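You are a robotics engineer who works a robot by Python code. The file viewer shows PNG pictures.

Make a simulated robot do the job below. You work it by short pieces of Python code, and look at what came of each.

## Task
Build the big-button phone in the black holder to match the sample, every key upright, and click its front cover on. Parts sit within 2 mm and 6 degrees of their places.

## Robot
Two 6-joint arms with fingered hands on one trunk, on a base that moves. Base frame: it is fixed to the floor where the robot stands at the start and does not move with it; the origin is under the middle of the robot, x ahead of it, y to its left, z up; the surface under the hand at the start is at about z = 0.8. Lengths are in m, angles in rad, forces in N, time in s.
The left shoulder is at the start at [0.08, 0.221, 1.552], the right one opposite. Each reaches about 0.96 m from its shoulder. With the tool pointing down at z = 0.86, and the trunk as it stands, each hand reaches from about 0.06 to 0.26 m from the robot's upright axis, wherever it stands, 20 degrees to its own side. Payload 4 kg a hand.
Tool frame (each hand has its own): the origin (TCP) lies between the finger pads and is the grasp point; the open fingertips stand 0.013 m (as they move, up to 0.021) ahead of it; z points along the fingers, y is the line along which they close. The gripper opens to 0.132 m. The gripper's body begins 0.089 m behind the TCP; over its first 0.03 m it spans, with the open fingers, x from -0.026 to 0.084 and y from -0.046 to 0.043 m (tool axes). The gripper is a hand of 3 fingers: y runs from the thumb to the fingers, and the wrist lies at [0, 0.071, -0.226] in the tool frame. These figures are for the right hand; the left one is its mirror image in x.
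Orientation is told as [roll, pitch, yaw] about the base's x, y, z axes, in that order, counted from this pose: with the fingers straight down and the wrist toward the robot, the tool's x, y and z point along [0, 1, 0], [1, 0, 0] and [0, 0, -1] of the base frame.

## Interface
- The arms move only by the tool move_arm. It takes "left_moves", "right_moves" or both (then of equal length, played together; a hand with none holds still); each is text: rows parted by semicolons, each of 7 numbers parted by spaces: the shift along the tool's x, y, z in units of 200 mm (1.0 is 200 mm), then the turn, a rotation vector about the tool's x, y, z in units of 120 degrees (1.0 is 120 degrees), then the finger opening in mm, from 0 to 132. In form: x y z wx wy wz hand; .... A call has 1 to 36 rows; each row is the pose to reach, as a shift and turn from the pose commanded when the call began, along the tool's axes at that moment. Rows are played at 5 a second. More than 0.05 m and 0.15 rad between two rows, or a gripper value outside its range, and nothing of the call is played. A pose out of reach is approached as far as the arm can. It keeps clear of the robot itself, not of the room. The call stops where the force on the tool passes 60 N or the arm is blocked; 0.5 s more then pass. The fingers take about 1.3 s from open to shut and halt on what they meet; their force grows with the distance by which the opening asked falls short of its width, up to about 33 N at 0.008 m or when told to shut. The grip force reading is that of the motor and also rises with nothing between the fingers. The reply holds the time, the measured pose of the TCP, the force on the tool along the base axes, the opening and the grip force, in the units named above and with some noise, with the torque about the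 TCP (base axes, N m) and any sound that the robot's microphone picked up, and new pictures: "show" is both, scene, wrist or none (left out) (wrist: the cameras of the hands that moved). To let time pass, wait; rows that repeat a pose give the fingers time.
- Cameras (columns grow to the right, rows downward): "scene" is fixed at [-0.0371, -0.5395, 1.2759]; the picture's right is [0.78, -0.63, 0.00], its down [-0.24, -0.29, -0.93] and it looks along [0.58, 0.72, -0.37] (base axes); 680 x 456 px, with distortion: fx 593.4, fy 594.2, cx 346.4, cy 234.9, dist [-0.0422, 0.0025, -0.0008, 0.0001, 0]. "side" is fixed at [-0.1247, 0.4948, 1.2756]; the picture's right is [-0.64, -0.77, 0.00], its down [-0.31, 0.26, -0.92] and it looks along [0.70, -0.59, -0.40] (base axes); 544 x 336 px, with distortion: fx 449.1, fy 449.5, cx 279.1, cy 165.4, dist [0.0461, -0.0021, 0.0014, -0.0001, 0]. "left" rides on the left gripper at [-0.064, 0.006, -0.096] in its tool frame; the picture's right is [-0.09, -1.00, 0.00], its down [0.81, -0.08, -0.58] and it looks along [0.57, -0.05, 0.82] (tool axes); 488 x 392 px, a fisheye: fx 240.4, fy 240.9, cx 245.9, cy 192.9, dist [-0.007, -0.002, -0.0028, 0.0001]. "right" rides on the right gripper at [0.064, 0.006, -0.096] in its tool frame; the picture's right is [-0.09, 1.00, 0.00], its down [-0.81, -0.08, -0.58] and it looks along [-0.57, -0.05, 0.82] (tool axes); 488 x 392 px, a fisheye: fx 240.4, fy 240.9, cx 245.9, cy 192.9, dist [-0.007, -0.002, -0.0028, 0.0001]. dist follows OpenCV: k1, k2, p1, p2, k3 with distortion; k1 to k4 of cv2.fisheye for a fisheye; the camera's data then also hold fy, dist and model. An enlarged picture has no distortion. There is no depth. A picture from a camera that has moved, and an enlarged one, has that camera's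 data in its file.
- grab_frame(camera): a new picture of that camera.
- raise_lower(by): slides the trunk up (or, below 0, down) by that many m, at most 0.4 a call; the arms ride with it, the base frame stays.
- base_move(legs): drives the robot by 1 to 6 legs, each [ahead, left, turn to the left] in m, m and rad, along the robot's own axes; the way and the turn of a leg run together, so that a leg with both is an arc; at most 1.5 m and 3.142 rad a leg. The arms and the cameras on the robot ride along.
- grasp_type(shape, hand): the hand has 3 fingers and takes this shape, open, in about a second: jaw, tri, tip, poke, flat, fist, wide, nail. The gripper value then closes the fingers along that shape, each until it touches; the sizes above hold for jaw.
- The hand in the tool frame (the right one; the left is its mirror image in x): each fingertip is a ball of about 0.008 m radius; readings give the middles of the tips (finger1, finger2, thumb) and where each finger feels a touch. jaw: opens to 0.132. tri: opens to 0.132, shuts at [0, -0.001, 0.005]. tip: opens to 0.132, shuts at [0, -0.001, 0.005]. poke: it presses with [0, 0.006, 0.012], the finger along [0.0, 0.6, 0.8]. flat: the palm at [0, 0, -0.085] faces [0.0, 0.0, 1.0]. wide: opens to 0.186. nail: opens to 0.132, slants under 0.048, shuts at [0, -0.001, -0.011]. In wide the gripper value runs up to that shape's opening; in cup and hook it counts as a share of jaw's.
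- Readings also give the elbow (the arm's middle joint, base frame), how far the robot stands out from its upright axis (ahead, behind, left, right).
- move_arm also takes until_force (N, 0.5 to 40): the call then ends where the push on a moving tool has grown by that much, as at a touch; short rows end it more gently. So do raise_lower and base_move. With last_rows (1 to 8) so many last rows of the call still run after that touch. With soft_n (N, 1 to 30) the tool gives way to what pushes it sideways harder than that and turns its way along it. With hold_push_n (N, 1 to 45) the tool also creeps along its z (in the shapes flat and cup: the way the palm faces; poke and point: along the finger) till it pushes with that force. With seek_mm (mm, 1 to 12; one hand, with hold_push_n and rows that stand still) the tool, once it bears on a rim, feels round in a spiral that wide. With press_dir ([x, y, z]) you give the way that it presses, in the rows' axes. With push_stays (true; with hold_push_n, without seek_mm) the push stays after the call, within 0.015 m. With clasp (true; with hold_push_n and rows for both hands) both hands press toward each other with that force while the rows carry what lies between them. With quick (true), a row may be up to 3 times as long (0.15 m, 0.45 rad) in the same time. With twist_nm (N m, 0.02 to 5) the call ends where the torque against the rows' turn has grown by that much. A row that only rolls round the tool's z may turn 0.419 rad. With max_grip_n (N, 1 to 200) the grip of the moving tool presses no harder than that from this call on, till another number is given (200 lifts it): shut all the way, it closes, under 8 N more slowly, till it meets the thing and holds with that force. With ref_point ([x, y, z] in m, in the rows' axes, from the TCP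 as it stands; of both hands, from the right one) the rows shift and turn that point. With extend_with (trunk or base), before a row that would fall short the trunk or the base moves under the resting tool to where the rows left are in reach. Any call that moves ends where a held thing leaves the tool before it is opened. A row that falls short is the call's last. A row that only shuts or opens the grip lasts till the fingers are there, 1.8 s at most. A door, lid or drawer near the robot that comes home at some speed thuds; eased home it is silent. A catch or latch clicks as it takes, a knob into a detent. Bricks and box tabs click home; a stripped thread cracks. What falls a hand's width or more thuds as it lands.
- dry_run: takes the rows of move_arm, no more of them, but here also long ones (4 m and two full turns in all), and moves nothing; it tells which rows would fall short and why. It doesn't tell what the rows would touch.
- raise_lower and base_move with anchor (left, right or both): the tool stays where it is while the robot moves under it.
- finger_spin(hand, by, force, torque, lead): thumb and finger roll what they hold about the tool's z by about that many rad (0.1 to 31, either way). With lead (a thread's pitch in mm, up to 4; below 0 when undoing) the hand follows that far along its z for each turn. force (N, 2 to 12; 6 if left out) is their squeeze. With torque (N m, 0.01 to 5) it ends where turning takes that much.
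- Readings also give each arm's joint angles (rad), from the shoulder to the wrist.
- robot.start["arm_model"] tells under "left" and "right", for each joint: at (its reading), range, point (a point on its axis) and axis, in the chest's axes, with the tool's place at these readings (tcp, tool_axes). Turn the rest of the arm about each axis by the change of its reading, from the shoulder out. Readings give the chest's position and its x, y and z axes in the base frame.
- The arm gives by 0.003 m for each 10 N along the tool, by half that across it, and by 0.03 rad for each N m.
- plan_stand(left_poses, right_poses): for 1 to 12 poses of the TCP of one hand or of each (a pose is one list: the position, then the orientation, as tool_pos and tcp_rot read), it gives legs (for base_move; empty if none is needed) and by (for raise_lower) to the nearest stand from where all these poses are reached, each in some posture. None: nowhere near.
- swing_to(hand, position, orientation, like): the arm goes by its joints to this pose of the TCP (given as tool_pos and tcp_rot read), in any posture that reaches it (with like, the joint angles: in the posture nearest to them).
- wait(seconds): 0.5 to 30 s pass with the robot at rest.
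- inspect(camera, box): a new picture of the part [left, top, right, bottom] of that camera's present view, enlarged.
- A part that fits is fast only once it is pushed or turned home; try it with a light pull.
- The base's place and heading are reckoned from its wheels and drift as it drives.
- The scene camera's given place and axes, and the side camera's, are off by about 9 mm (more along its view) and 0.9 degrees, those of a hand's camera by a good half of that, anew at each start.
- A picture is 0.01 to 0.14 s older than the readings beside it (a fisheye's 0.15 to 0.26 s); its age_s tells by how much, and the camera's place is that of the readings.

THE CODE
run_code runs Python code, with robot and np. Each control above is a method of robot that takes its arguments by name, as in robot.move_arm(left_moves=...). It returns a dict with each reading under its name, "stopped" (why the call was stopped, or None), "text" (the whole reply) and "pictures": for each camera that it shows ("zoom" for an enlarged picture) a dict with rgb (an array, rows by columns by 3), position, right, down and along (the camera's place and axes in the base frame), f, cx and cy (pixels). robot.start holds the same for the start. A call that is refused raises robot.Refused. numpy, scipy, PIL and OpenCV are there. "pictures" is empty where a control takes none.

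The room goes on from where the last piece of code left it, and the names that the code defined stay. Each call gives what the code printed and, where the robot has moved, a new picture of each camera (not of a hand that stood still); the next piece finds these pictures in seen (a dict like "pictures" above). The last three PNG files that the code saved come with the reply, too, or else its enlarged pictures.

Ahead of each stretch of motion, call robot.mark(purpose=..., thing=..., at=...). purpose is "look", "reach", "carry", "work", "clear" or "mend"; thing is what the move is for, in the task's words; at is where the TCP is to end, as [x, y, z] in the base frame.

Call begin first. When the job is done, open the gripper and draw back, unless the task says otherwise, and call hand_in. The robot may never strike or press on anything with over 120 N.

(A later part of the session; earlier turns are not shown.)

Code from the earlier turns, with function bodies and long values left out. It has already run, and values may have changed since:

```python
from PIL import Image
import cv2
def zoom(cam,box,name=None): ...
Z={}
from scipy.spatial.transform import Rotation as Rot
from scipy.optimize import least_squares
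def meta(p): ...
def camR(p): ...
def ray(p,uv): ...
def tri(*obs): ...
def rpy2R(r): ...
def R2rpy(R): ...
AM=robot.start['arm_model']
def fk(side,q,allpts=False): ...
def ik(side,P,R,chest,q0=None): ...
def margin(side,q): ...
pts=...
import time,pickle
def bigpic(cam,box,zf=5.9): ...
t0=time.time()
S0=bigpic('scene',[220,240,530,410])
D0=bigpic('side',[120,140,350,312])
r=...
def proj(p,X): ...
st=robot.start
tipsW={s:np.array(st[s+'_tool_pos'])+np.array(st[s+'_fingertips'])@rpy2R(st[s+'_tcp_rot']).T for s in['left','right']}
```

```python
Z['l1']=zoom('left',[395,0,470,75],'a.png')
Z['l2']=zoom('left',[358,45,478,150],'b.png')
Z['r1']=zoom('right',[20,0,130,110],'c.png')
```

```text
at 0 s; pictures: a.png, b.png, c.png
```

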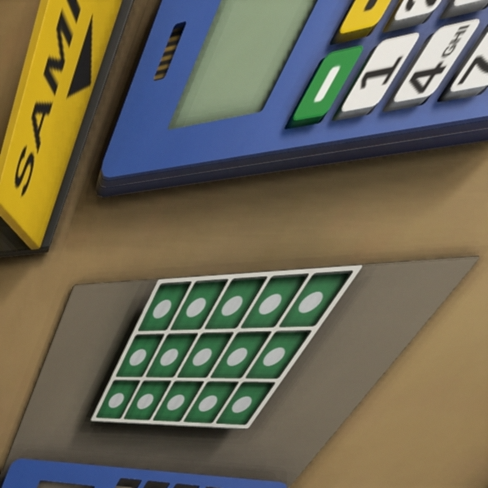

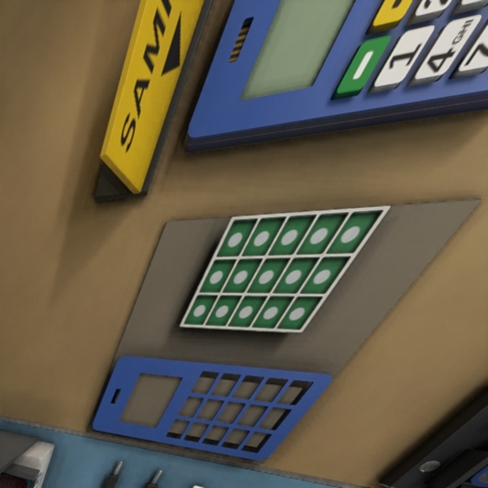

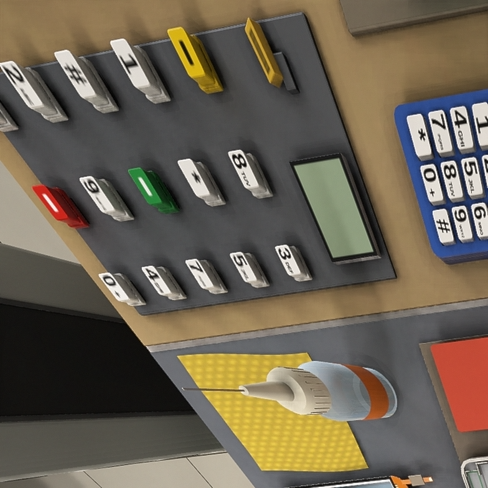

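```python
Z['S0']=S0;Z['D0']=D0
CAMOF={'S0':'scene','D0':'side','l1':'left','l2':'left','r1':'right','s_lt':'scene','s_rt':'scene','d_lt':'side','d_rt':'side'}
OBS={
'b_nl':{'S0':(995,301),'D0':(404,425),'l1':(248,427)},
'b_nr':{'S0':(1122,366),'D0':(536,376),'l1':(362,265)},
'b_fr':{'S0':(1281,296),'D0':(438,308),'l1':(158,280)},
'b_fl':{'S0':(1154,232),'D0':(310,350),'l1':(92,421)},
's_nl':{'S0':(979,550),'D0':(800,448),'r1':(290,162)},
's_nr':{'S0':(1091,613),'D0':(893,411),'r1':(333,262)},
's_fr':{'S0':(1186,567),'D0':(833,375),'r1':(378,256)},
's_fl':{'S0':(1072,505),'D0':(739,411),'r1':(341,153)},
'm_fl':{'S0':(963,458),'D0':(621,473),'r1':(304,12)},
'm_nl':{'S0':(324,742),'D0':(1039,769)},
'm_nr':{'S0':(565,938),'D0':(1275,642)},
'n_nl':{'S0':(728,272),'D0':(237,581)},
'n_nr':{'S0':(1040,443),'D0':(602,440),'l1':(478,256)},
'n_fr':{'S0':(1368,296),'D0':(399,298),'l1':(74,285)},
'h_nl':{'S0':(78,494),'D0':(659,931)},
'h_nr':{'S0':(234,619),'D0':(902,801)},
'sc_l':{'S0':(122,510),'D0':(698,893)},
'sc_r':{'S0':(216,584),'D0':(844,817)},
'sg_l':{'S0':(1509,127),'D0':(360,138)},
'sg_r':{'S0':(1765,225),'D0':(559,83)},
'needle':{'S0':(1293,253),'D0':(1094,12),'r1':(182,390)},
'kY':{'S0':(807,517),'D0':(765,511),'r1':(187,52)},
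'kG':{'S0':(697,672),'D0':(989,559),'r1':(147,187)},
'kR':{'S0':(470,777),'D0':(1141,656),'r1':(51,202)},
'sG':{'S0':(1346,360),'D0':(573,286),'l1':(326,85)},
'sY':{'S0':(1392,385),'D0':(611,273)},
'sR':{'S0':(1441,408),'D0':(649,260)},
}
TIPOBS=[('s_lt',tipsW['left'][0],(513,136)),('s_lt',tipsW['left'][1],(456,127)),('s_lt',tipsW['left'][2],(178,425)),('d_lt',tipsW['left'][2],(273,230)),
('d_rt',tipsW['right'][0],(141,211)),('d_rt',tipsW['right'][1],(184,205)),('d_rt',tipsW['right'][2],(404,279)),
('s_rt',tipsW['right'][0],(452,222)),('s_rt',tipsW['right'][1],(542,246)),('s_rt',tipsW['right'][2],(160,385))]
CAL={c:np.zeros(6) for c in['scene','side','left','right']}
def corr(p,c,cal=None):
    x=(cal or CAL)[c];R=camR(p)
    U,_,Vt=np.linalg.svd(R);R=U@Vt
    R2=R@Rot.from_rotvec(x[3:]).as_matrix();q=dict(p)
    q.update(position=np.array(p['position'])+R@x[:3],right=R2[:,0],down=R2[:,1],along=R2[:,2]);return q
names=list(OBS);cams=list(CAL)
X0=np.array([tri(*[(Z[k],uv) for k,uv in OBS[n].items()])[0] for n in names])
flat=[['m_fl','m_nl','m_nr','n_nl','n_nr','n_fr'],['kY','kG','kR'],['b_nl','b_nr','b_fr','b_fl'],['s_nl','s_nr','s_fr','s_fl']]
def res(x):
    cal={c:x[6*i:6*i+6] for i,c in enumerate(cams)};X=x[24:].reshape(-1,3);r=[]
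    P={k:corr(Z[k],c,cal) for k,c in CAMOF.items()}
    for n,Xi in zip(names,X):
        for k,uv in OBS[n].items(): r+=list((proj(P[k],Xi)[0]-uv)/1.2)
    for k,Xi,uv in TIPOBS: r+=list((proj(P[k],Xi)[0]-uv)/4)
    for c in cams:
        s=1 if c in('scene','side') else .55
        r+=list(cal[c][:3]/(0.007*s))+list(cal[c][3:]/(0.012*s))
    for g in flat:
        z=np.array([X[names.index(n),2] for n in g]);r+=list((z-z.mean())/0.0003)
    return np.array(r)
s=least_squares(res,np.r_[np.zeros(24),X0.ravel()],x_scale=0.001,loss='soft_l1')
for i,c in enumerate(cams): CAL[c]=s.x[6*i:6*i+6];print(c,CAL[c])
PT=dict(zip(names,s.x[24:].reshape(-1,3)))
for n in names: print(n,PT[n],[np.round(proj(corr(Z[k],CAMOF[k]),PT[n])[0]-uv,1) for k,uv in OBS[n].items()])
for k,Xi,uv in TIPOBS: print(k,proj(corr(Z[k],CAMOF[k]),Xi)[0]-uv)
```

```text
scene [-0.0039 -0.0087  0.0025  0.0011  0.0012  0.0149]
side [-0.0067  0.0039  0.0138 -0.0127  0.0153 -0.0027]
left [-0.0004  0.0001  0.0007  0.0003  0.0007  0.0011]
right [ 0.0025 -0.0036 -0.0055 -0.0068  0.0007  0.0066]
b_nl [0.5887 0.1216 0.8149] [array([-0.1, -0.6]), array([ 1.2, -0.3]), array([-0.3,  0.4])]
b_nr [0.5886 0.0692 0.8149] [array([-0.3, -1. ]), array([0.6, 0.5]), array([-0.4, -0.5])]
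b_fr [0.655  0.0692 0.8149] [array([ 0.5, -1.3]), array([-0. ,  0.7]), array([0.6, 0.1])]
b_fl [0.6552 0.1215 0.8154] [array([-0.1,  1.3]), array([-0.5,  0.8]), array([-0.5, -0.7])]
s_nl [0.4937 0.0264 0.8125] [array([ 0.1, -1.4]), array([0.1, 1.7]), array([-0. ,  0.7])]
s_nr [ 0.4939 -0.0142  0.8125] [array([0.1, 0.6]), array([-0.2, -0.4]), array([-0.3, -0.4])]
s_fr [ 0.5274 -0.0146  0.8125] [array([-0.3,  0.7]), array([-0. , -1.2]), array([ 0.4, -0.6])]
s_fl [0.5273 0.0267 0.8125] [array([-0. , -0.5]), array([0.3, 0.3]), array([ 0.2, -0. ])]
m_fl [0.5314 0.0735 0.8044] [array([-0.7,  0.6]), array([-0.2, -0.8]), array([ 0.9, -0.1])]
m_nl [0.3236 0.0742 0.8044] [array([ 0.3, -0.2]), array([0.2, 0.7])]
m_nr [ 0.3234 -0.0229  0.8043] [array([-0. , -0.1]), array([ 0.1, -0.1])]
n_nl [0.5536 0.2028 0.8045] [array([0.3, 0.6]), array([-0.3,  0.4])]
n_nr [0.5538 0.066  0.8041] [array([-0.2, -0.1]), array([-0.4, -0.6]), array([ 0.2, -0. ])]
n_fr [0.6901 0.0656 0.8042] [array([ 0.2, -0.6]), array([ 0.8, -0.3]), array([0.2, 0.8])]
h_nl [0.3284 0.2007 0.814 ] [array([-0.3,  0.6]), array([-0.3, -0.5])]
h_nr [0.3279 0.1209 0.8144] [array([ 0.1, -0.2]), array([0.2, 0.3])]
sc_l [0.333  0.1851 0.8146] [array([ 0., -0.]), array([0., 0.])]
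sc_r [0.3327 0.1373 0.8147] [array([-0.1,  0.2]), array([-0.1, -0.2])]
sg_l [0.7352 0.0529 0.8509] [array([ 0.2, -0.8]), array([0.3, 1.2])]
sg_r [ 0.7349 -0.0378  0.8514] [array([-0.2,  0.9]), array([-0.4, -2.1])]
needle [ 0.4775 -0.0881  0.9463] [array([ 0.4, -0.1]), array([0.1, 0.5]), array([-0.3, -0.1])]
kY [0.466  0.0624 0.8162] [array([0.1, 0.5]), array([-0.6,  0. ]), array([-0.2,  0.2])]
kG [0.3996 0.0254 0.816 ] [array([ 0.3, -0. ]), array([ 0.3, -0.2]), array([-0.4, -0.4])]
kR [0.3327 0.0257 0.8161] [array([-0.3, -0. ]), array([-0.3, -0.2]), array([0.1, 0.5])]
sG [0.6327 0.0249 0.8189] [array([-0.2,  0.7]), array([-0.6, -0.8]), array([ 0.1, -0. ])]
sY [0.6325 0.0078 0.8184] [array([ 0.1, -0.2]), array([0.1, 0.3])]
sR [ 0.6325 -0.0095  0.8184] [array([ 0., -0.]), array([0. , 0.1])]
s_lt [0.5027 2.067 ]
s_lt [2.6509 1.0256]
s_lt [ 0.0531 -1.8815]
d_lt [-0.745 -4.167]
d_rt [-3.1215  1.7155]
d_rt [-1.374  -0.4264]
d_rt [1.9373 0.877 ]
s_rt [1.1198 1.8499]
s_rt [0.5282 1.8601]
s_rt [-7.0435 -4.8196]
at 0 s; pictures: none, as the robot has not moved
```

```python
from PIL import ImageDraw
def crop(p,box,s):
    l,t,r,b=box
    M=np.array([[s,0,-l*s],[0,s,-t*s]],float)
    q=dict(p);q['rgb']=cv2.warpAffine(p['rgb'],M,(int((r-l)*s),int((b-t)*s)),flags=cv2.INTER_CUBIC)
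    q['f']=p['f']*s;q['cx']=(p['cx']-l)*s;q['cy']=(p['cy']-t)*s;q.pop('fy',None);return q
def save(p,n,gamma=1):
    im=p['rgb'] if isinstance(p,dict) else p
    if gamma!=1: im=(255*(im/255.)**gamma).astype(np.uint8)
    Image.fromarray(im).save(n)
Sc=corr(S0,'scene');Dc=corr(D0,'side')
c1=crop(Sc,[360,280,700,480],4);c2=crop(Dc,[390,530,710,740],4)
save(c1,'a.png',.7);save(c2,'b.png',.7)
c3=crop(Sc,[510,820,620,915],6);c4=crop(Dc,[1175,580,1285,675],6)
save(np.hstack([c3['rgb'],c4['rgb']]),'c.png')
```

```text
at 0 s; pictures: a.png, b.png, c.png
```

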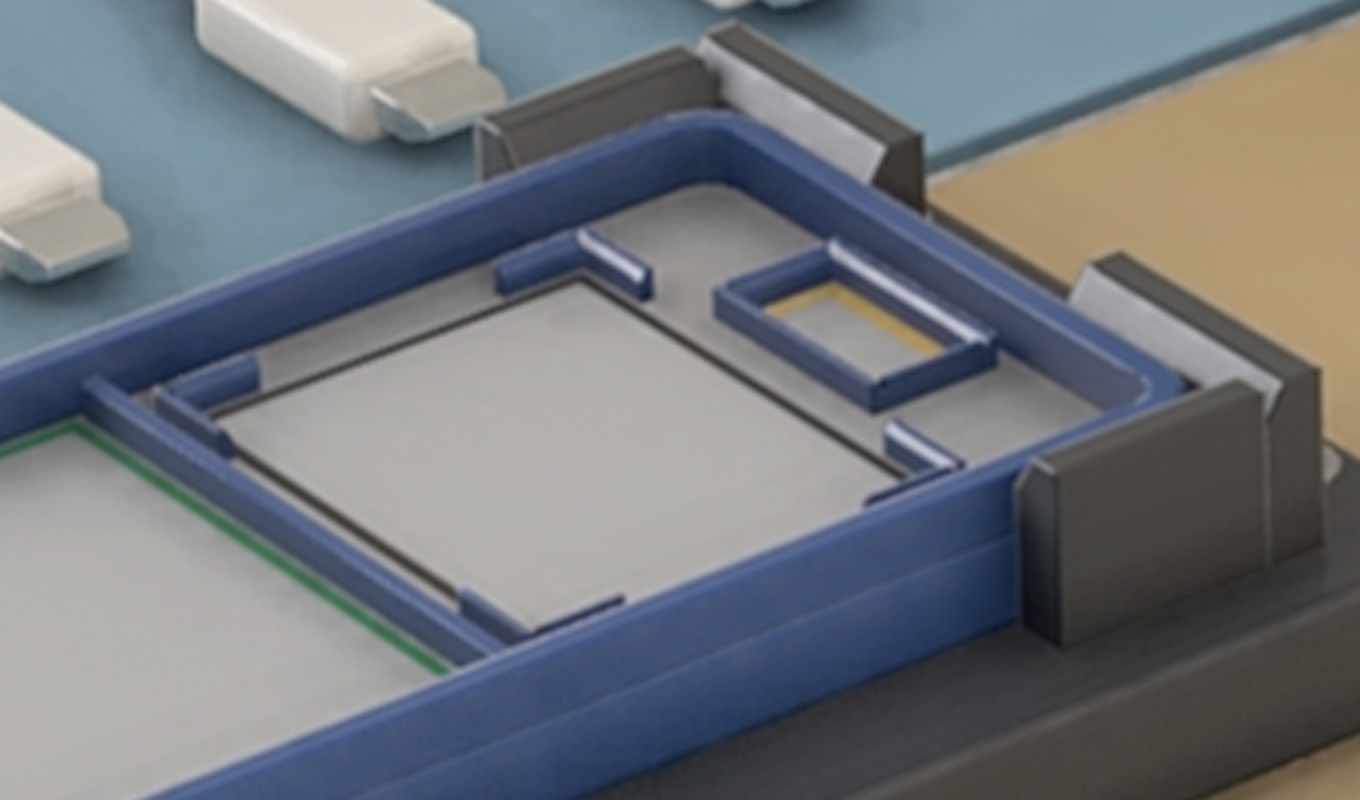

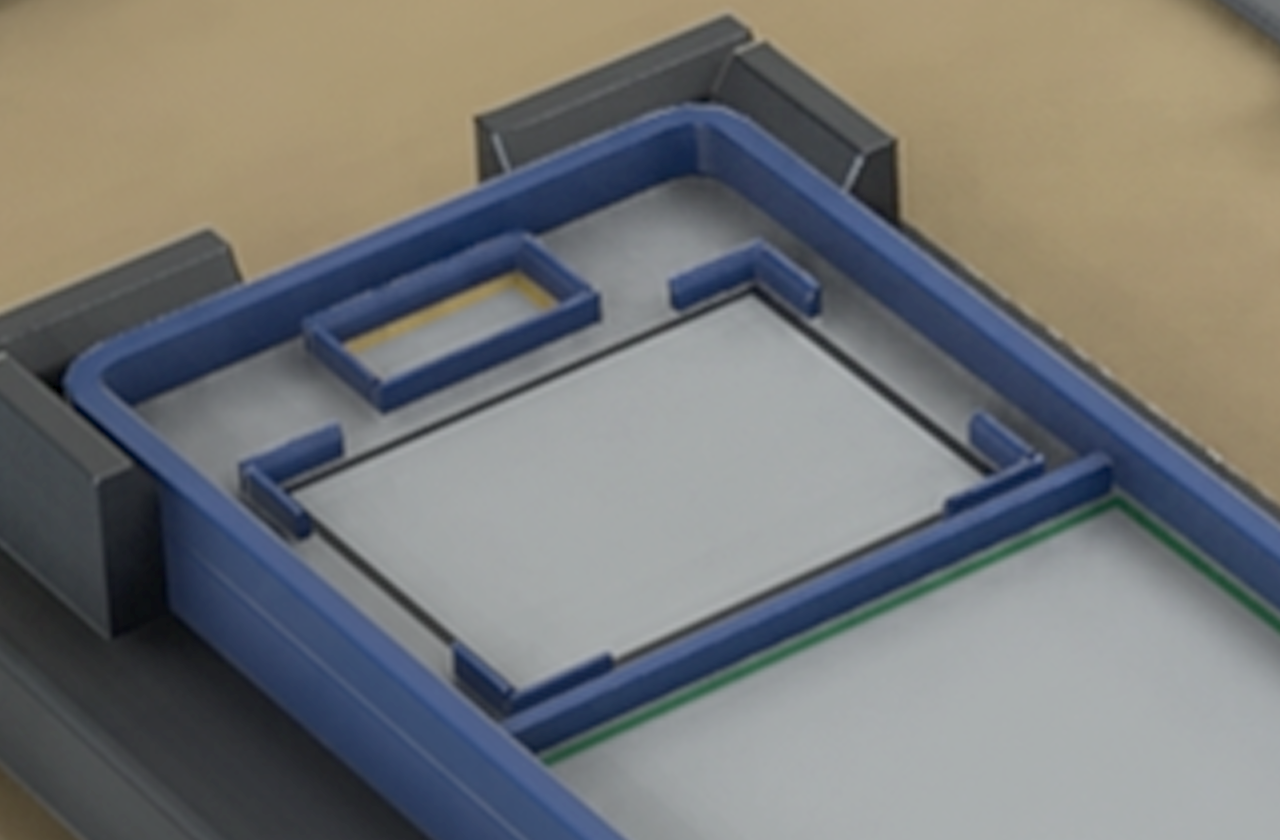

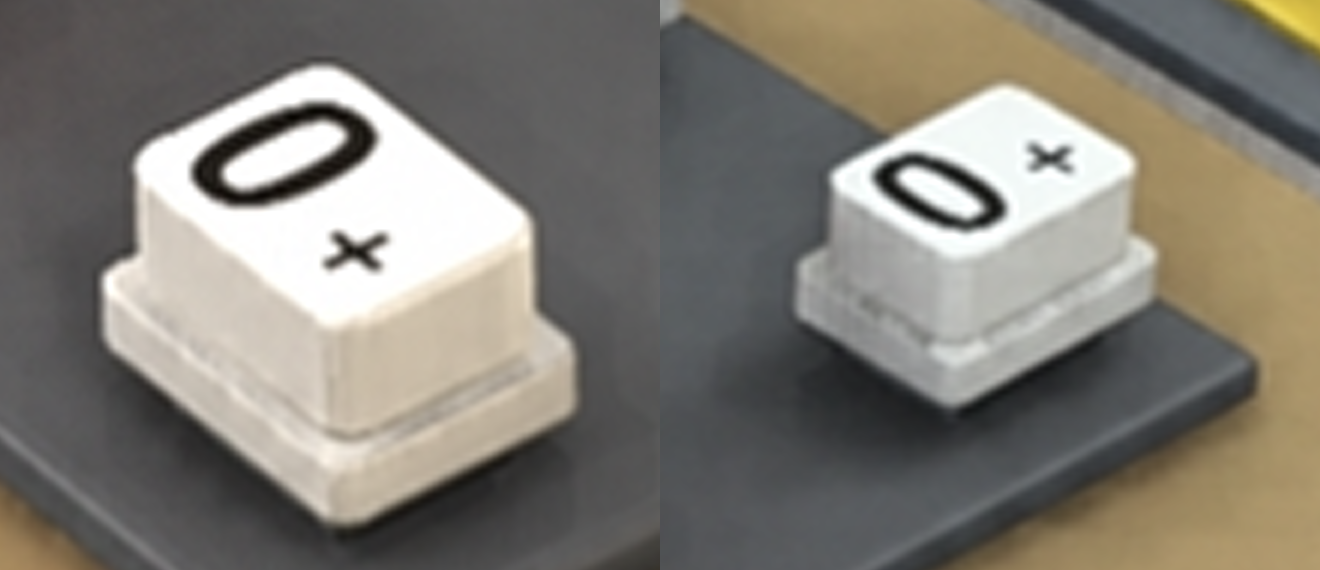

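```python
def onz(p,uv,z):
    o,d=ray(p,uv);return o+d*(z-o[2])/d[2]
def T2(n,a,b,pa=None,pb=None):
    X,e=tri((pa or c1,a),(pb or c2,b));print(n,np.round(X*1000,1),round(e[0]*1000,2));return X
T2('scr outline fl(in)',(581,283),(293,494))
T2('spk top outer fl',(831,237),(303,322))
T2('spk top outer nl',(714,290),(383,389))
T2('spk top outer nr',(875,386),(600,296))
T2('spk top outer fr',(998,337),(527,231))
T2('spk bot nr',(875,412),(600,320))
T2('guide fr top',(1119,252),(478,118))
T2('guide fr side end',(1060,470),(895,140))
T2('guide fl',(921,135),(212,229))
zf=0.8215
for n,p,uv in [('scr fl',c1,(581,279)),('scr fl',c2,(286,492)),('scr fr',c2,(755,290)),('green fl',c1,(78,426)),('green fr',c2,(1117,502)),('spk fl',c1,(835,287)),('spk fr',c2,(517,277))]:
    print(n,onz(p,uv,zf)*1000)
T2('key plus',(357,252),(1050-660,159),c3,c4)
T2('key 0',(284,155),(939-660,191),c3,c4)
c5=crop(Sc,[870,450,990,535],6);c6=crop(Dc,[650,445,750,530],6)
save(np.hstack([c5['rgb'],c6['rgb']]),'a.png',.8)
c7=crop(Sc,[730,120,1190,330],3);c8=crop(Dc,[50,330,410,570],3.5)
save(c7,'b.png',.7);save(c8,'c.png',.7)
```

```text
scr outline fl(in) [454.3 180.5 821.2] 0.19
spk top outer fl [469.  170.4 823.9] 0.12
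spk top outer nl [458.5 170.2 823.4] 0.14
spk top outer nr [458.5 151.5 823.4] 0.2
spk top outer fr [469.  151.1 823.7] 0.23
spk bot nr [458.6 151.6 821.3] 0.19
guide fr top [478.4 149.2 828. ] 0.12
guide fr side end [455.9 126.8 828.1] 0.23
guide fl [478.4 172.2 828. ] 0.19
scr fl [454.5666 180.7376 821.5   ]
scr fl [454.0934 181.0648 821.5   ]
scr fr [453.9916 140.8131 821.5   ]
green fl [415.5159 186.0954 821.5   ]
green fr [414.7365 135.8073 821.5   ]
spk fl [467.4824 168.0256 821.5   ]
spk fr [466.7566 153.4637 821.5   ]
key plus [331.2 -14.9 816.3] 0.17
key 0 [332.7  -8.5 816.3] 0.23
at 0 s; pictures: a.png, b.png, c.png
```

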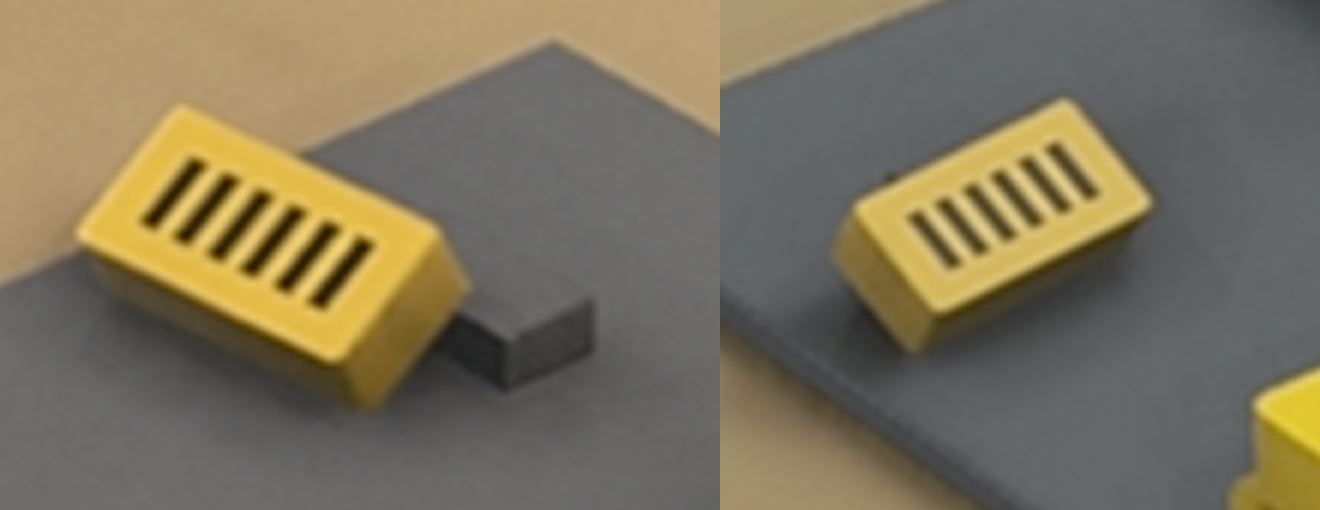

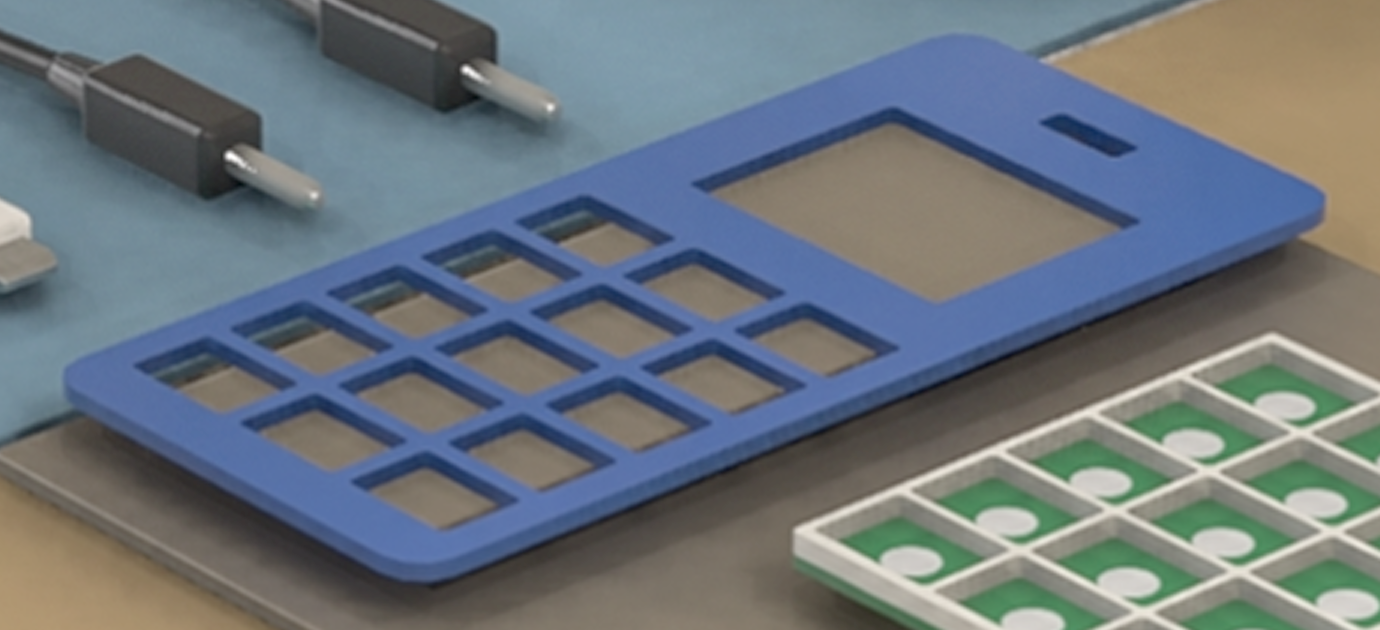

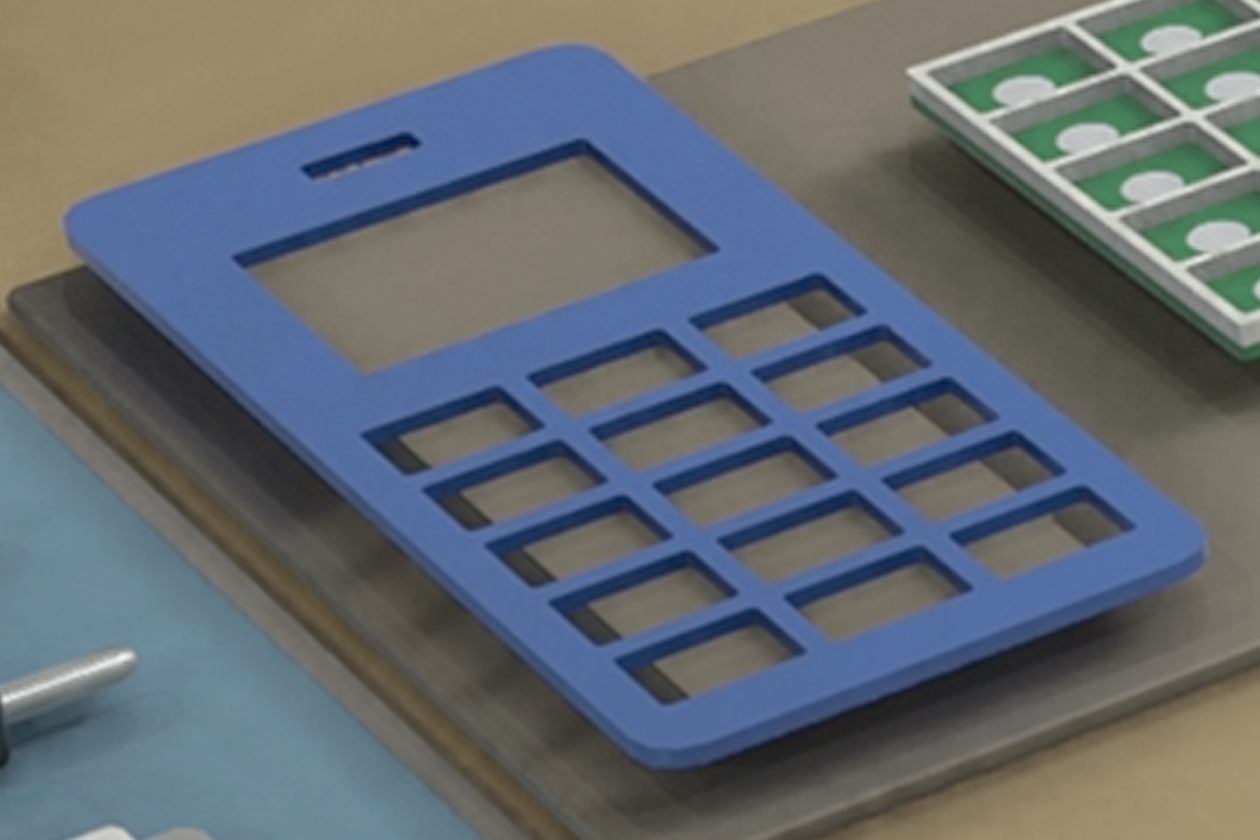

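```python
SP=np.array([T2('spk fl',(180,102),(853-720,203),c5,c6),T2('spk nl',(74,235),(933-720,316),c5,c6),T2('spk nr',(338,367),(1157-720,203),c5,c6),T2('spk fr',(440,228),(1068-720,94),c5,c6)])
n=np.cross(SP[2]-SP[0],SP[3]-SP[1]);print('normal',n/np.linalg.norm(n),'c',SP.mean(0),np.linalg.norm(np.diff(np.vstack([SP,SP[:1]]),axis=0),axis=1))
print(onz(c5,(373,414),.8044),onz(c6,(913-720,356),.8044),onz(c5,(508,391),.8044),onz(c5,(595,352),.8044))
T2('win fl',(890,106),(229,259),c7,c8);T2('win nl',(690,185),(366,376),c7,c8);T2('win nr',(938,303),(722,250),c7,c8);T2('win fr',(1143,222),(583,138),c7,c8)
T2('hole * nl',(131,366),(668,705),c7,c8);T2('hole # nr',(440,529),(1139,526),c7,c8);T2('hole G fl',(583,194),(359,435),c7,c8)
def ortho(p,z,xr,yr,res=0.0001):
    xs=np.arange(xr[1],xr[0],-res);ys=np.arange(yr[1],yr[0],-res)
    X,Y=np.meshgrid(xs,ys,indexing='ij');P=np.c_[X.ravel(),Y.ravel(),np.full(X.size,z)]
    uv=proj(p,P).astype(np.float32).reshape(*X.shape,2)
    return cv2.remap(p['rgb'],uv[...,0],uv[...,1],cv2.INTER_CUBIC)
def grid(im,xr,yr,res,step=0.01):
    im=im.copy()
    for x in np.arange(np.ceil(xr[0]/step)*step,xr[1],step):
        r=int(round((xr[1]-x)/res));cv2.line(im,(0,r),(10,r),(255,0,0),1);cv2.putText(im,'%d'%round(x*1000),(12,r+4),0,.4,(255,0,0),1)
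    for y in np.arange(np.ceil(yr[0]/step)*step,yr[1],step):
        c=int(round((yr[1]-y)/res));cv2.line(im,(c,0),(c,10),(255,0,0),1);cv2.putText(im,'%d'%round(y*1000),(c-12,22),0,.4,(255,0,0),1)
    return im
xr,yr=(0.33,0.485),(0.12,0.20);rs=0.000125
save(np.hstack([grid(ortho(p,0.8262,xr,yr,rs),xr,yr,rs) for p in(Sc,Dc)]),'a.png',.7)
xr,yr=(0.32,0.485),(-0.025,0.075);rs=0.000167
save(np.hstack([grid(ortho(p,0.8162,xr,yr,rs),xr,yr,rs) for p in(Sc,Dc)]),'b.png',1)
```

```text
spk fl [505.6  70.4 812.7] 0.04
spk nl [498.9  70.  808.6] 0.08
spk nr [500.2  53.9 808.7] 0.03
spk fr [507.1  54.7 812.8] 0.08
normal [-0.5141 -0.0397  0.8568] c [0.5029 0.0623 0.8107] [0.0079 0.0162 0.0081 0.0158]
[0.5035 0.0552 0.8044] [0.5017 0.0695 0.8044] [0.5094 0.0527 0.8044] [0.5146 0.0527 0.8044]
win fl [666.7 189.6 813.8] 0.31
win nl [637.3 189.3 813.7] 0.3
win nr [637.3 151.8 813.8] 0.23
win fr [667.  151.7 813.7] 0.24
hole * nl [565.  194.7 814.1] 0.18
hole # nr [564.6 146.8 814.4] 0.15
hole G fl [627.1 194.9 813.9] 0.26
at 0 s; pictures: a.png, b.png
```

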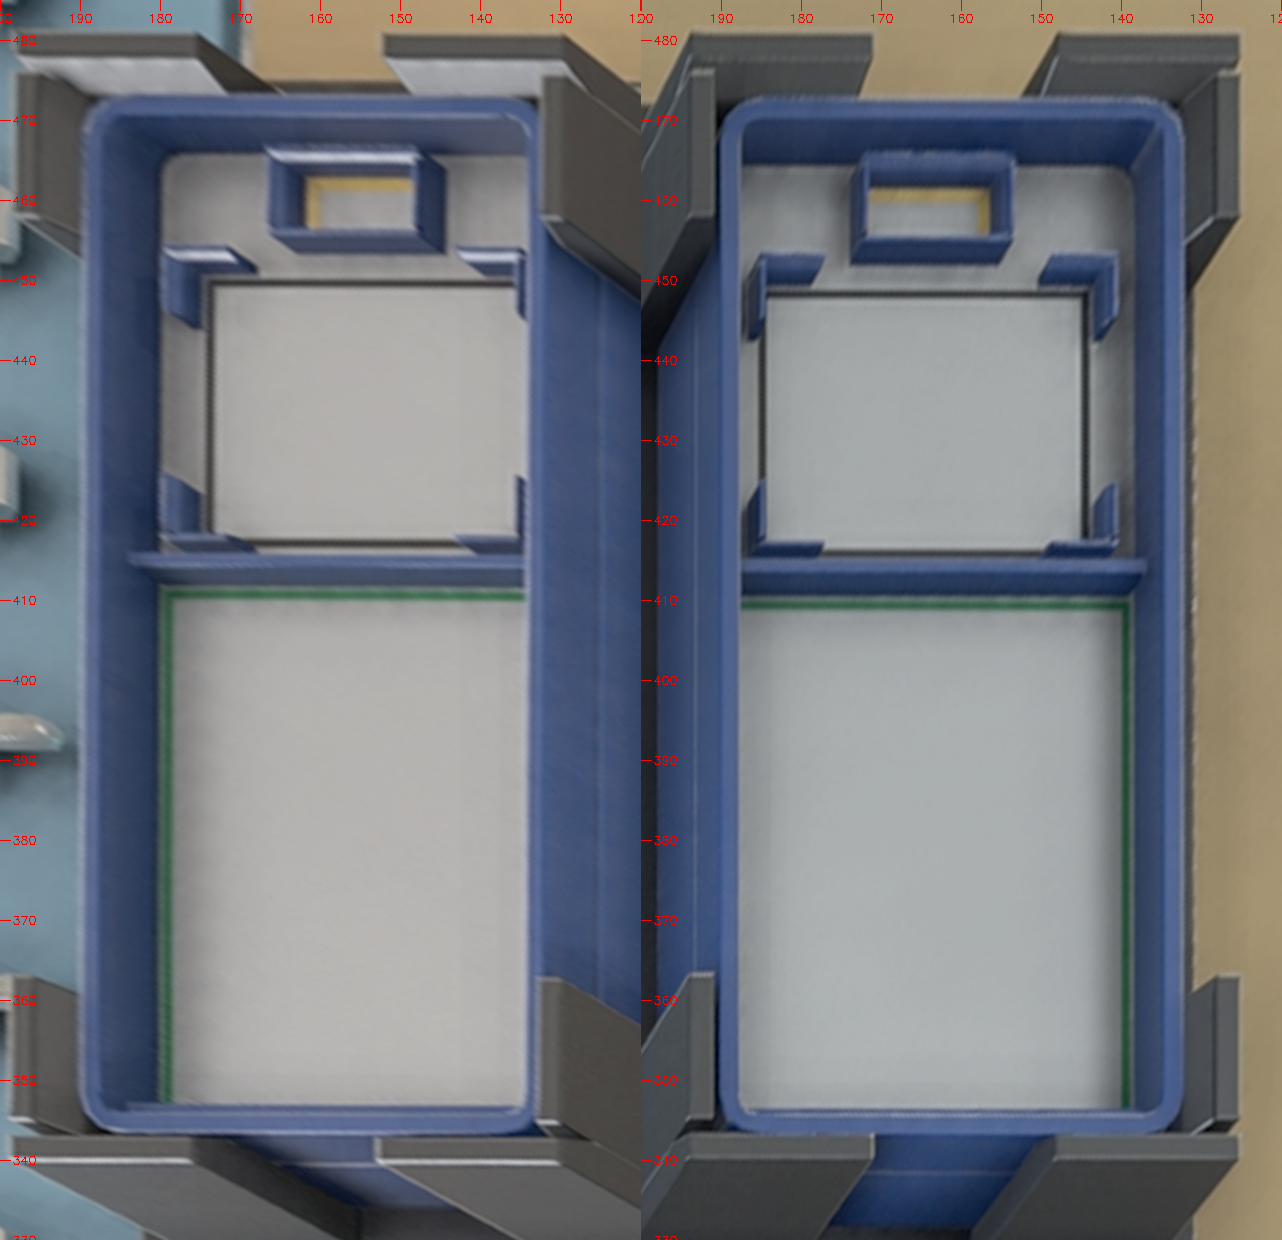

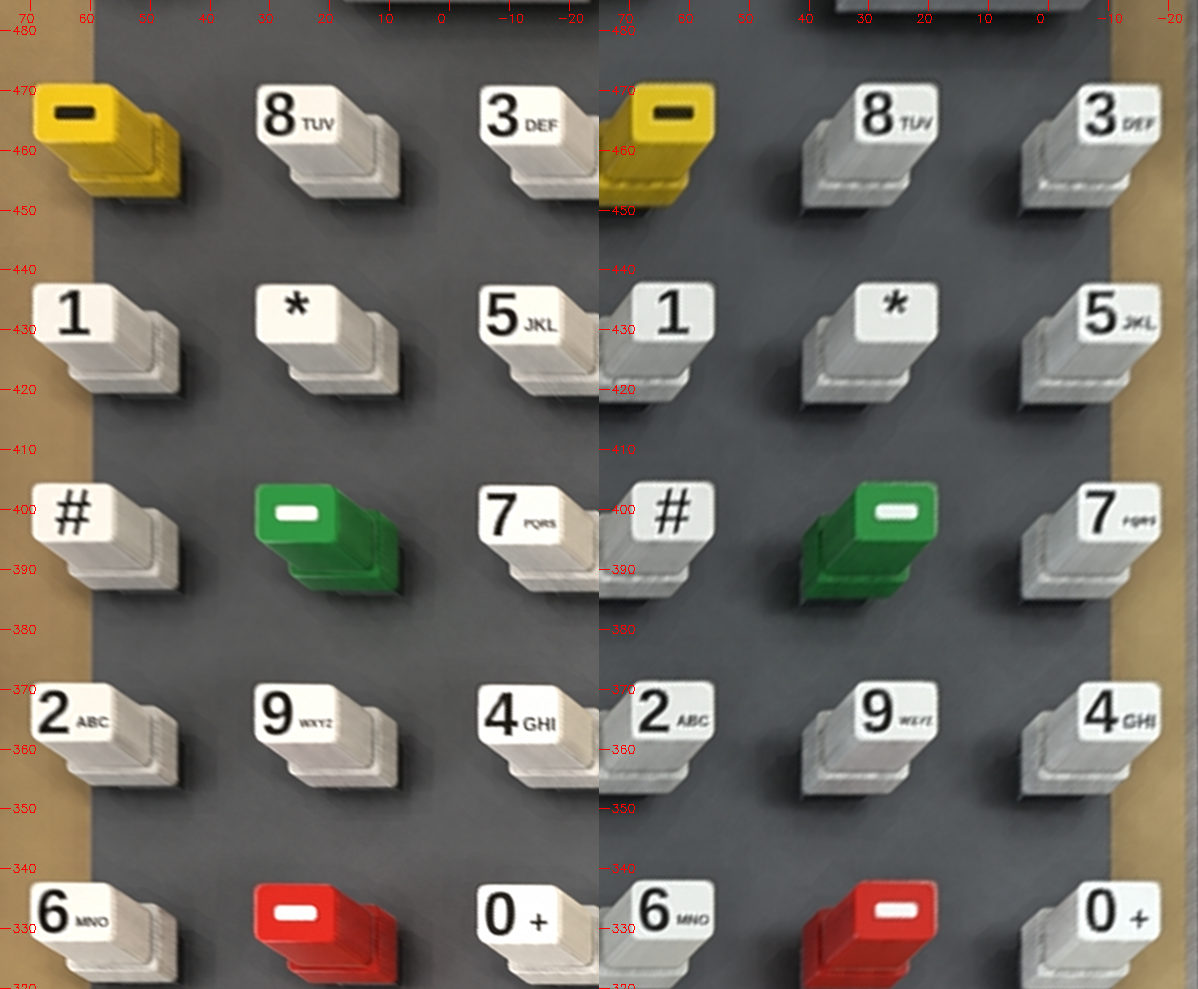

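```python
from scipy.spatial.transform import Slerp
sp=robot.start['pictures']
def undist_pic(p):
    K=np.array([[p['f'],0,p['cx']],[0,p['fy'],p['cy']],[0,0,1]])
    q=dict(p);q['rgb']=cv2.undistort(p['rgb'],K,np.array(p['dist']));return q
su=corr(undist_pic(sp['scene']),'scene');du=corr(undist_pic(sp['side']),'side')
print('rack foot',onz(su,(408,258),.803),onz(su,(459,240),.803))
print('red phone',tri((su,(411,160)),(du,(70,124))))
LAST={'r':robot.start}
LOG=[]
def pose(side='left',r=None):
    r=r or LAST['r'];return np.array(r[side+'_tool_pos']),rpy2R(r[side+'_tcp_rot'])
def rows_from(P0,Rr0,seq):
    out=[]
    for P,R,g in seq:
        d=Rr0.T@(np.array(P)-P0)/0.2;w=Rot.from_matrix(Rr0.T@R).as_rotvec()/np.radians(120)
        out.append(' '.join('%.5f'%v for v in np.r_[d,w])+' %.2f'%g)
    return '; '.join(out)
def ease(n):
    t=np.arange(1,n+1)/n;return 0.5-0.5*np.cos(np.pi*t)
def line(P0,Ra,g0,P1,Rb,g1,n):
    sl=Slerp([0,1],Rot.from_matrix([Ra,Rb]))
    return [(P0+(np.array(P1)-P0)*s,sl(min(s,1)).as_matrix(),g0+(g1-g0)*s) for s in ease(n)]
def show(r,side='left'):
    print('t',r['t'],'stopped',r['stopped'],'| pos',r[side+'_tool_pos'],'rot',r[side+'_tcp_rot'],'F',r[side+'_wrist_force'],'w',r[side+'_grip_width'],'gf',r[side+'_gripper_force'])
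    print('   tips',r[side+'_fingertips'],{k:v for k,v in r.items() if 'touch' in k or 'sound' in k or 'heard' in k})
RD=rpy2R([0,0,np.pi/2])
PL,RL=pose('left');PR,RR=pose('right')
sl=line(PL,RL,132,[0.60,0.10,1.03],RD,40,18);sr=line(PR,RR,132,[0.64,-0.22,1.12],rpy2R([0,-0.45,0]),132,18)
r=robot.dry_run(left_moves=rows_from(PL,RL,sl),right_moves=rows_from(PR,RR,sr));print(r['text'])
```

```text
rack foot [0.73   0.2207 0.803 ] [0.8764 0.2161 0.803 ]
red phone (array([0.7733, 0.263 , 0.983 ]), [0.0019995108975378265, 0.001999510897538236])
right hand would fall short: row 2, 3, 4, 5, 6, 7, 8, 9, 10, 11, 12, 13, 14, 15, 16, 17, 18 (row 2: joint 5 at its end (1 is at the shoulder); short by 0.003 m and 0.017 rad; no clear posture reaches the last pose from here; it does with the tool turned by [0.332, -0.367, 0.157] rad about the base axes; with extend_with the robot looks for a place from which the rows are in reach)
left fingertips at the last pose, as now bent (base frame): [[0.609, 0.174, 1.026], [0.585, 0.174, 1.026], [0.597, 0.025, 1.027]]
right fingertips at the last pose, as now bent (base frame): [[0.705, -0.209, 1.149], [0.705, -0.233, 1.15], [0.57, -0.221, 1.085]]
at 0 s; pictures: scene, side
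```

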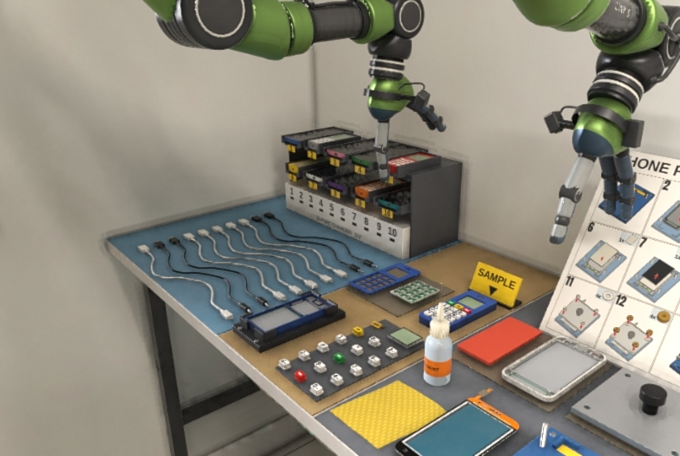

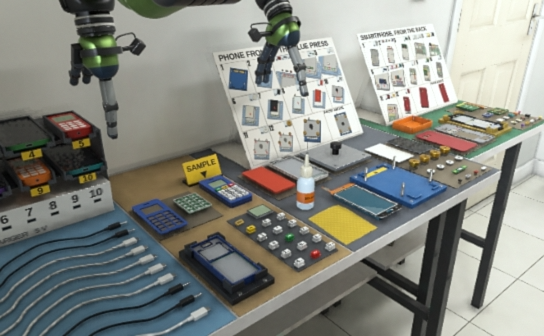

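```python
print('poster bottom left',onz(su,(541,328),.803),'top left',tri((su,(604,152)),(du,(214,53))))
ch=np.array([0.0063,0,1.5513])
for P,rp in [((0.66,-0.22,1.10),(0,-0.45,0)),((0.66,-0.22,1.10),(0,-0.7,0)),((0.62,-0.22,1.10),(0,-0.7,0)),((0.60,-0.22,1.08),(0,-0.6,0)),((0.60,-0.22,1.08),(0,-0.3,-0.7)),((0.60,-0.22,1.08),(0,0,-1.0)),((0.62,-0.2,1.07),(0,-0.45,0))]:
    q,e=ik('right',np.array(P),rpy2R(rp),ch);print(P,rp,round(margin('right',q),2),round(e,4))
```

```text
poster bottom left [ 0.6978 -0.1021  0.803 ] top left (array([ 0.8169, -0.0998,  1.065 ]), [0.004666432375809978, 0.0046664323758099])
(0.66, -0.22, 1.1) (0, -0.45, 0) -0.19 0.0
(0.66, -0.22, 1.1) (0, -0.7, 0) 0.01 0.0
(0.62, -0.22, 1.1) (0, -0.7, 0) -0.03 0.0
(0.6, -0.22, 1.08) (0, -0.6, 0) -0.1 0.0
(0.6, -0.22, 1.08) (0, -0.3, -0.7) -0.23 0.0
(0.6, -0.22, 1.08) (0, 0, -1.0) -0.21 0.0
(0.62, -0.2, 1.07) (0, -0.45, 0) -0.18 0.0
at 0 s; pictures: none, as the robot has not moved
```

```python
sl=line(PL,RL,132,[0.625,0.097,1.02],RD,30,18);sr=line(PR,RR,132,PR,RR,30,18)
r=robot.dry_run(left_moves=rows_from(PL,RL,sl),right_moves=rows_from(PR,RR,sr));print(r['text'])
```

```text
every row is in reach
left fingertips at the last pose, as now bent (base frame): [[0.635, 0.171, 1.016], [0.611, 0.171, 1.016], [0.623, 0.022, 1.017]]
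right fingertips at the last pose, as now bent (base frame): [[0.729, -0.167, 1.008], [0.729, -0.191, 1.008], [0.58, -0.178, 1.009]]
at 0 s; pictures: scene, side
```

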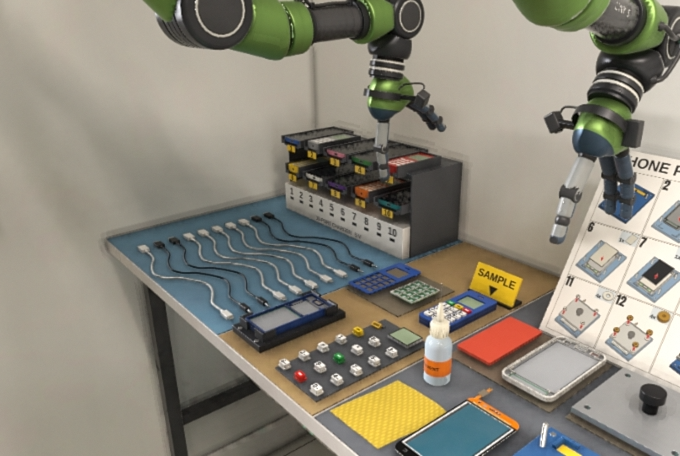

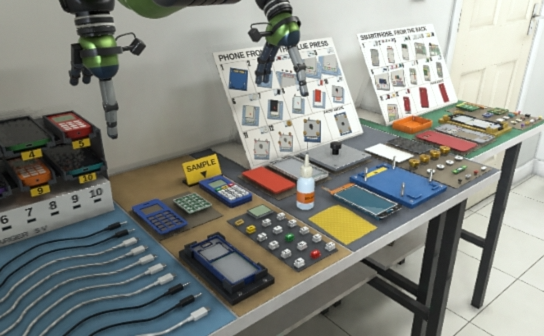

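```python
robot.mark(purpose='reach',thing='keypad board',at=[0.622,0.096,0.82])
r=robot.grasp_type(shape='nail',hand='left');LAST['r']=r;show(r)
r=robot.move_arm(left_moves=rows_from(PL,RL,sl),right_moves=rows_from(PR,RR,sr));LAST['r']=r;print(r['text'])
```

```text
t 0.9 stopped None | pos [0.7296, 0.2203, 1.0212] rot [0.0, -0.497, -0.001] F [0.0, 0.2, 0.5] w 0.132 gf 0.0
   tips [[-0.0116, 0.0746, 0.0052], [0.0114, 0.074, 0.0051], [0.0004, -0.0753, 0.0036]] {}
t: 5.9
left_tool_pos: [0.6222, 0.0976, 1.0211]
left_tcp_rot: [0.0, 0.001, 1.569]
left_wrist_force: [-0.5, -1.1, -0.1]
left_torque: [0.01, -0.04, 0.01]
left_grip_width: 0.0297
left_gripper_force: 0.0
left_shape: nail
left_fingertips: [[-0.0121, 0.0233, -0.0109], [0.0119, 0.0227, -0.0111], [0.0001, -0.0233, -0.0117]]
left_joint angles: [-0.096, 0.45, 0.0, 1.285, 0.696, -1.632, 1.747]
left_elbow: [0.2736, 0.2018, 1.2281]
right_tool_pos: [0.6592, -0.1778, 1.0114]
right_tcp_rot: [0.001, 0.003, -0.001]
right_wrist_force: [0.5, -0.3, 0.3]
right_torque: [-0.02, 0.01, -0.02]
right_grip_width: 0.0315
right_gripper_force: 0.1
right_shape: jaw
right_fingertips: [[0.0118, 0.023, 0.0039], [-0.0115, 0.0233, 0.005], [-0.0007, -0.0237, 0.0039]]
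right_joint angles: [-0.066, 0.946, 0.0, 0.365, 0.047, -2.009, 0.07]
right_elbow: [0.4061, -0.1997, 1.3619]
left joints allow a turn about the tool's z of: [0.698, -1.222]
right joints allow a turn about the tool's z of: [2.967, -2.967]
trunk travel left (down, up): [-0.804, 0.036]
robot x, y, heading: [0.0021, 0.0017, -0.003]
stands out: [0.787, 0.29, 0.299, 0.297]
chest position: [0.006, -0.0007, 1.5513]
chest axes: [[1.0, 0.0, -0.0037], [0.0, 1.0, 0.0], [0.0037, 0.0, 1.0]]
at 6 s; pictures: scene, right, left, side
```

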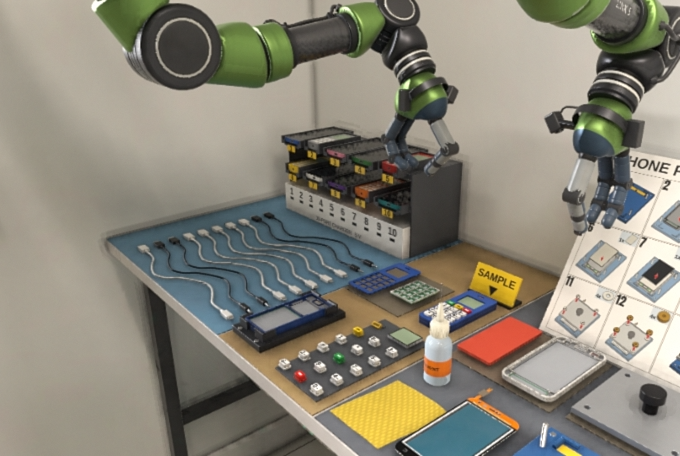

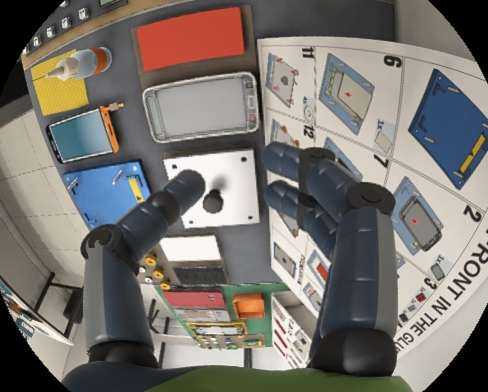

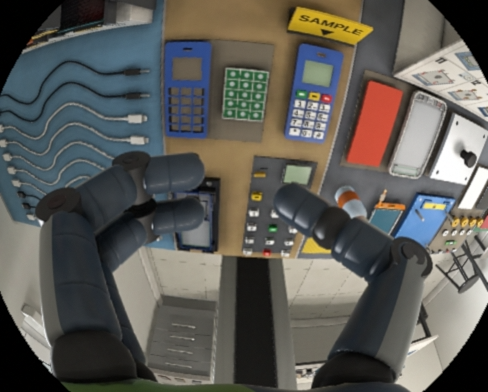

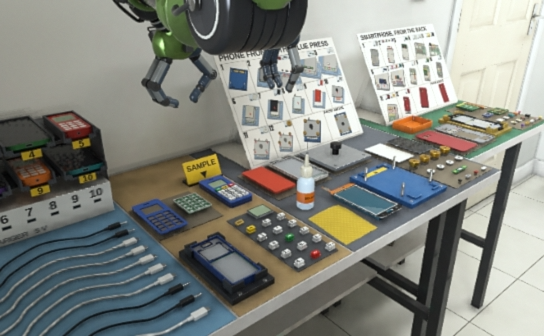

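```python
Z['l3']=zoom('left',[130,110,350,290]);Z['l3b']=zoom('left',[150,20,360,180])
Z['s_n']=zoom('scene',[368,115,482,191]);Z['d_n']=zoom('side',[132,58,224,115])
POSE={'l1':pose('left',robot.start),'l3':pose(),'l3b':pose()}
save(Z['l3'],'a.png',.7);save(crop(Z['s_n'],[0,0,680,456],1.6),'b.png',.7);save(crop(Z['d_n'],[0,0,544,336],2),'c.png',.7)
```

```text
at 6 s; pictures: a.png, b.png, c.png
```

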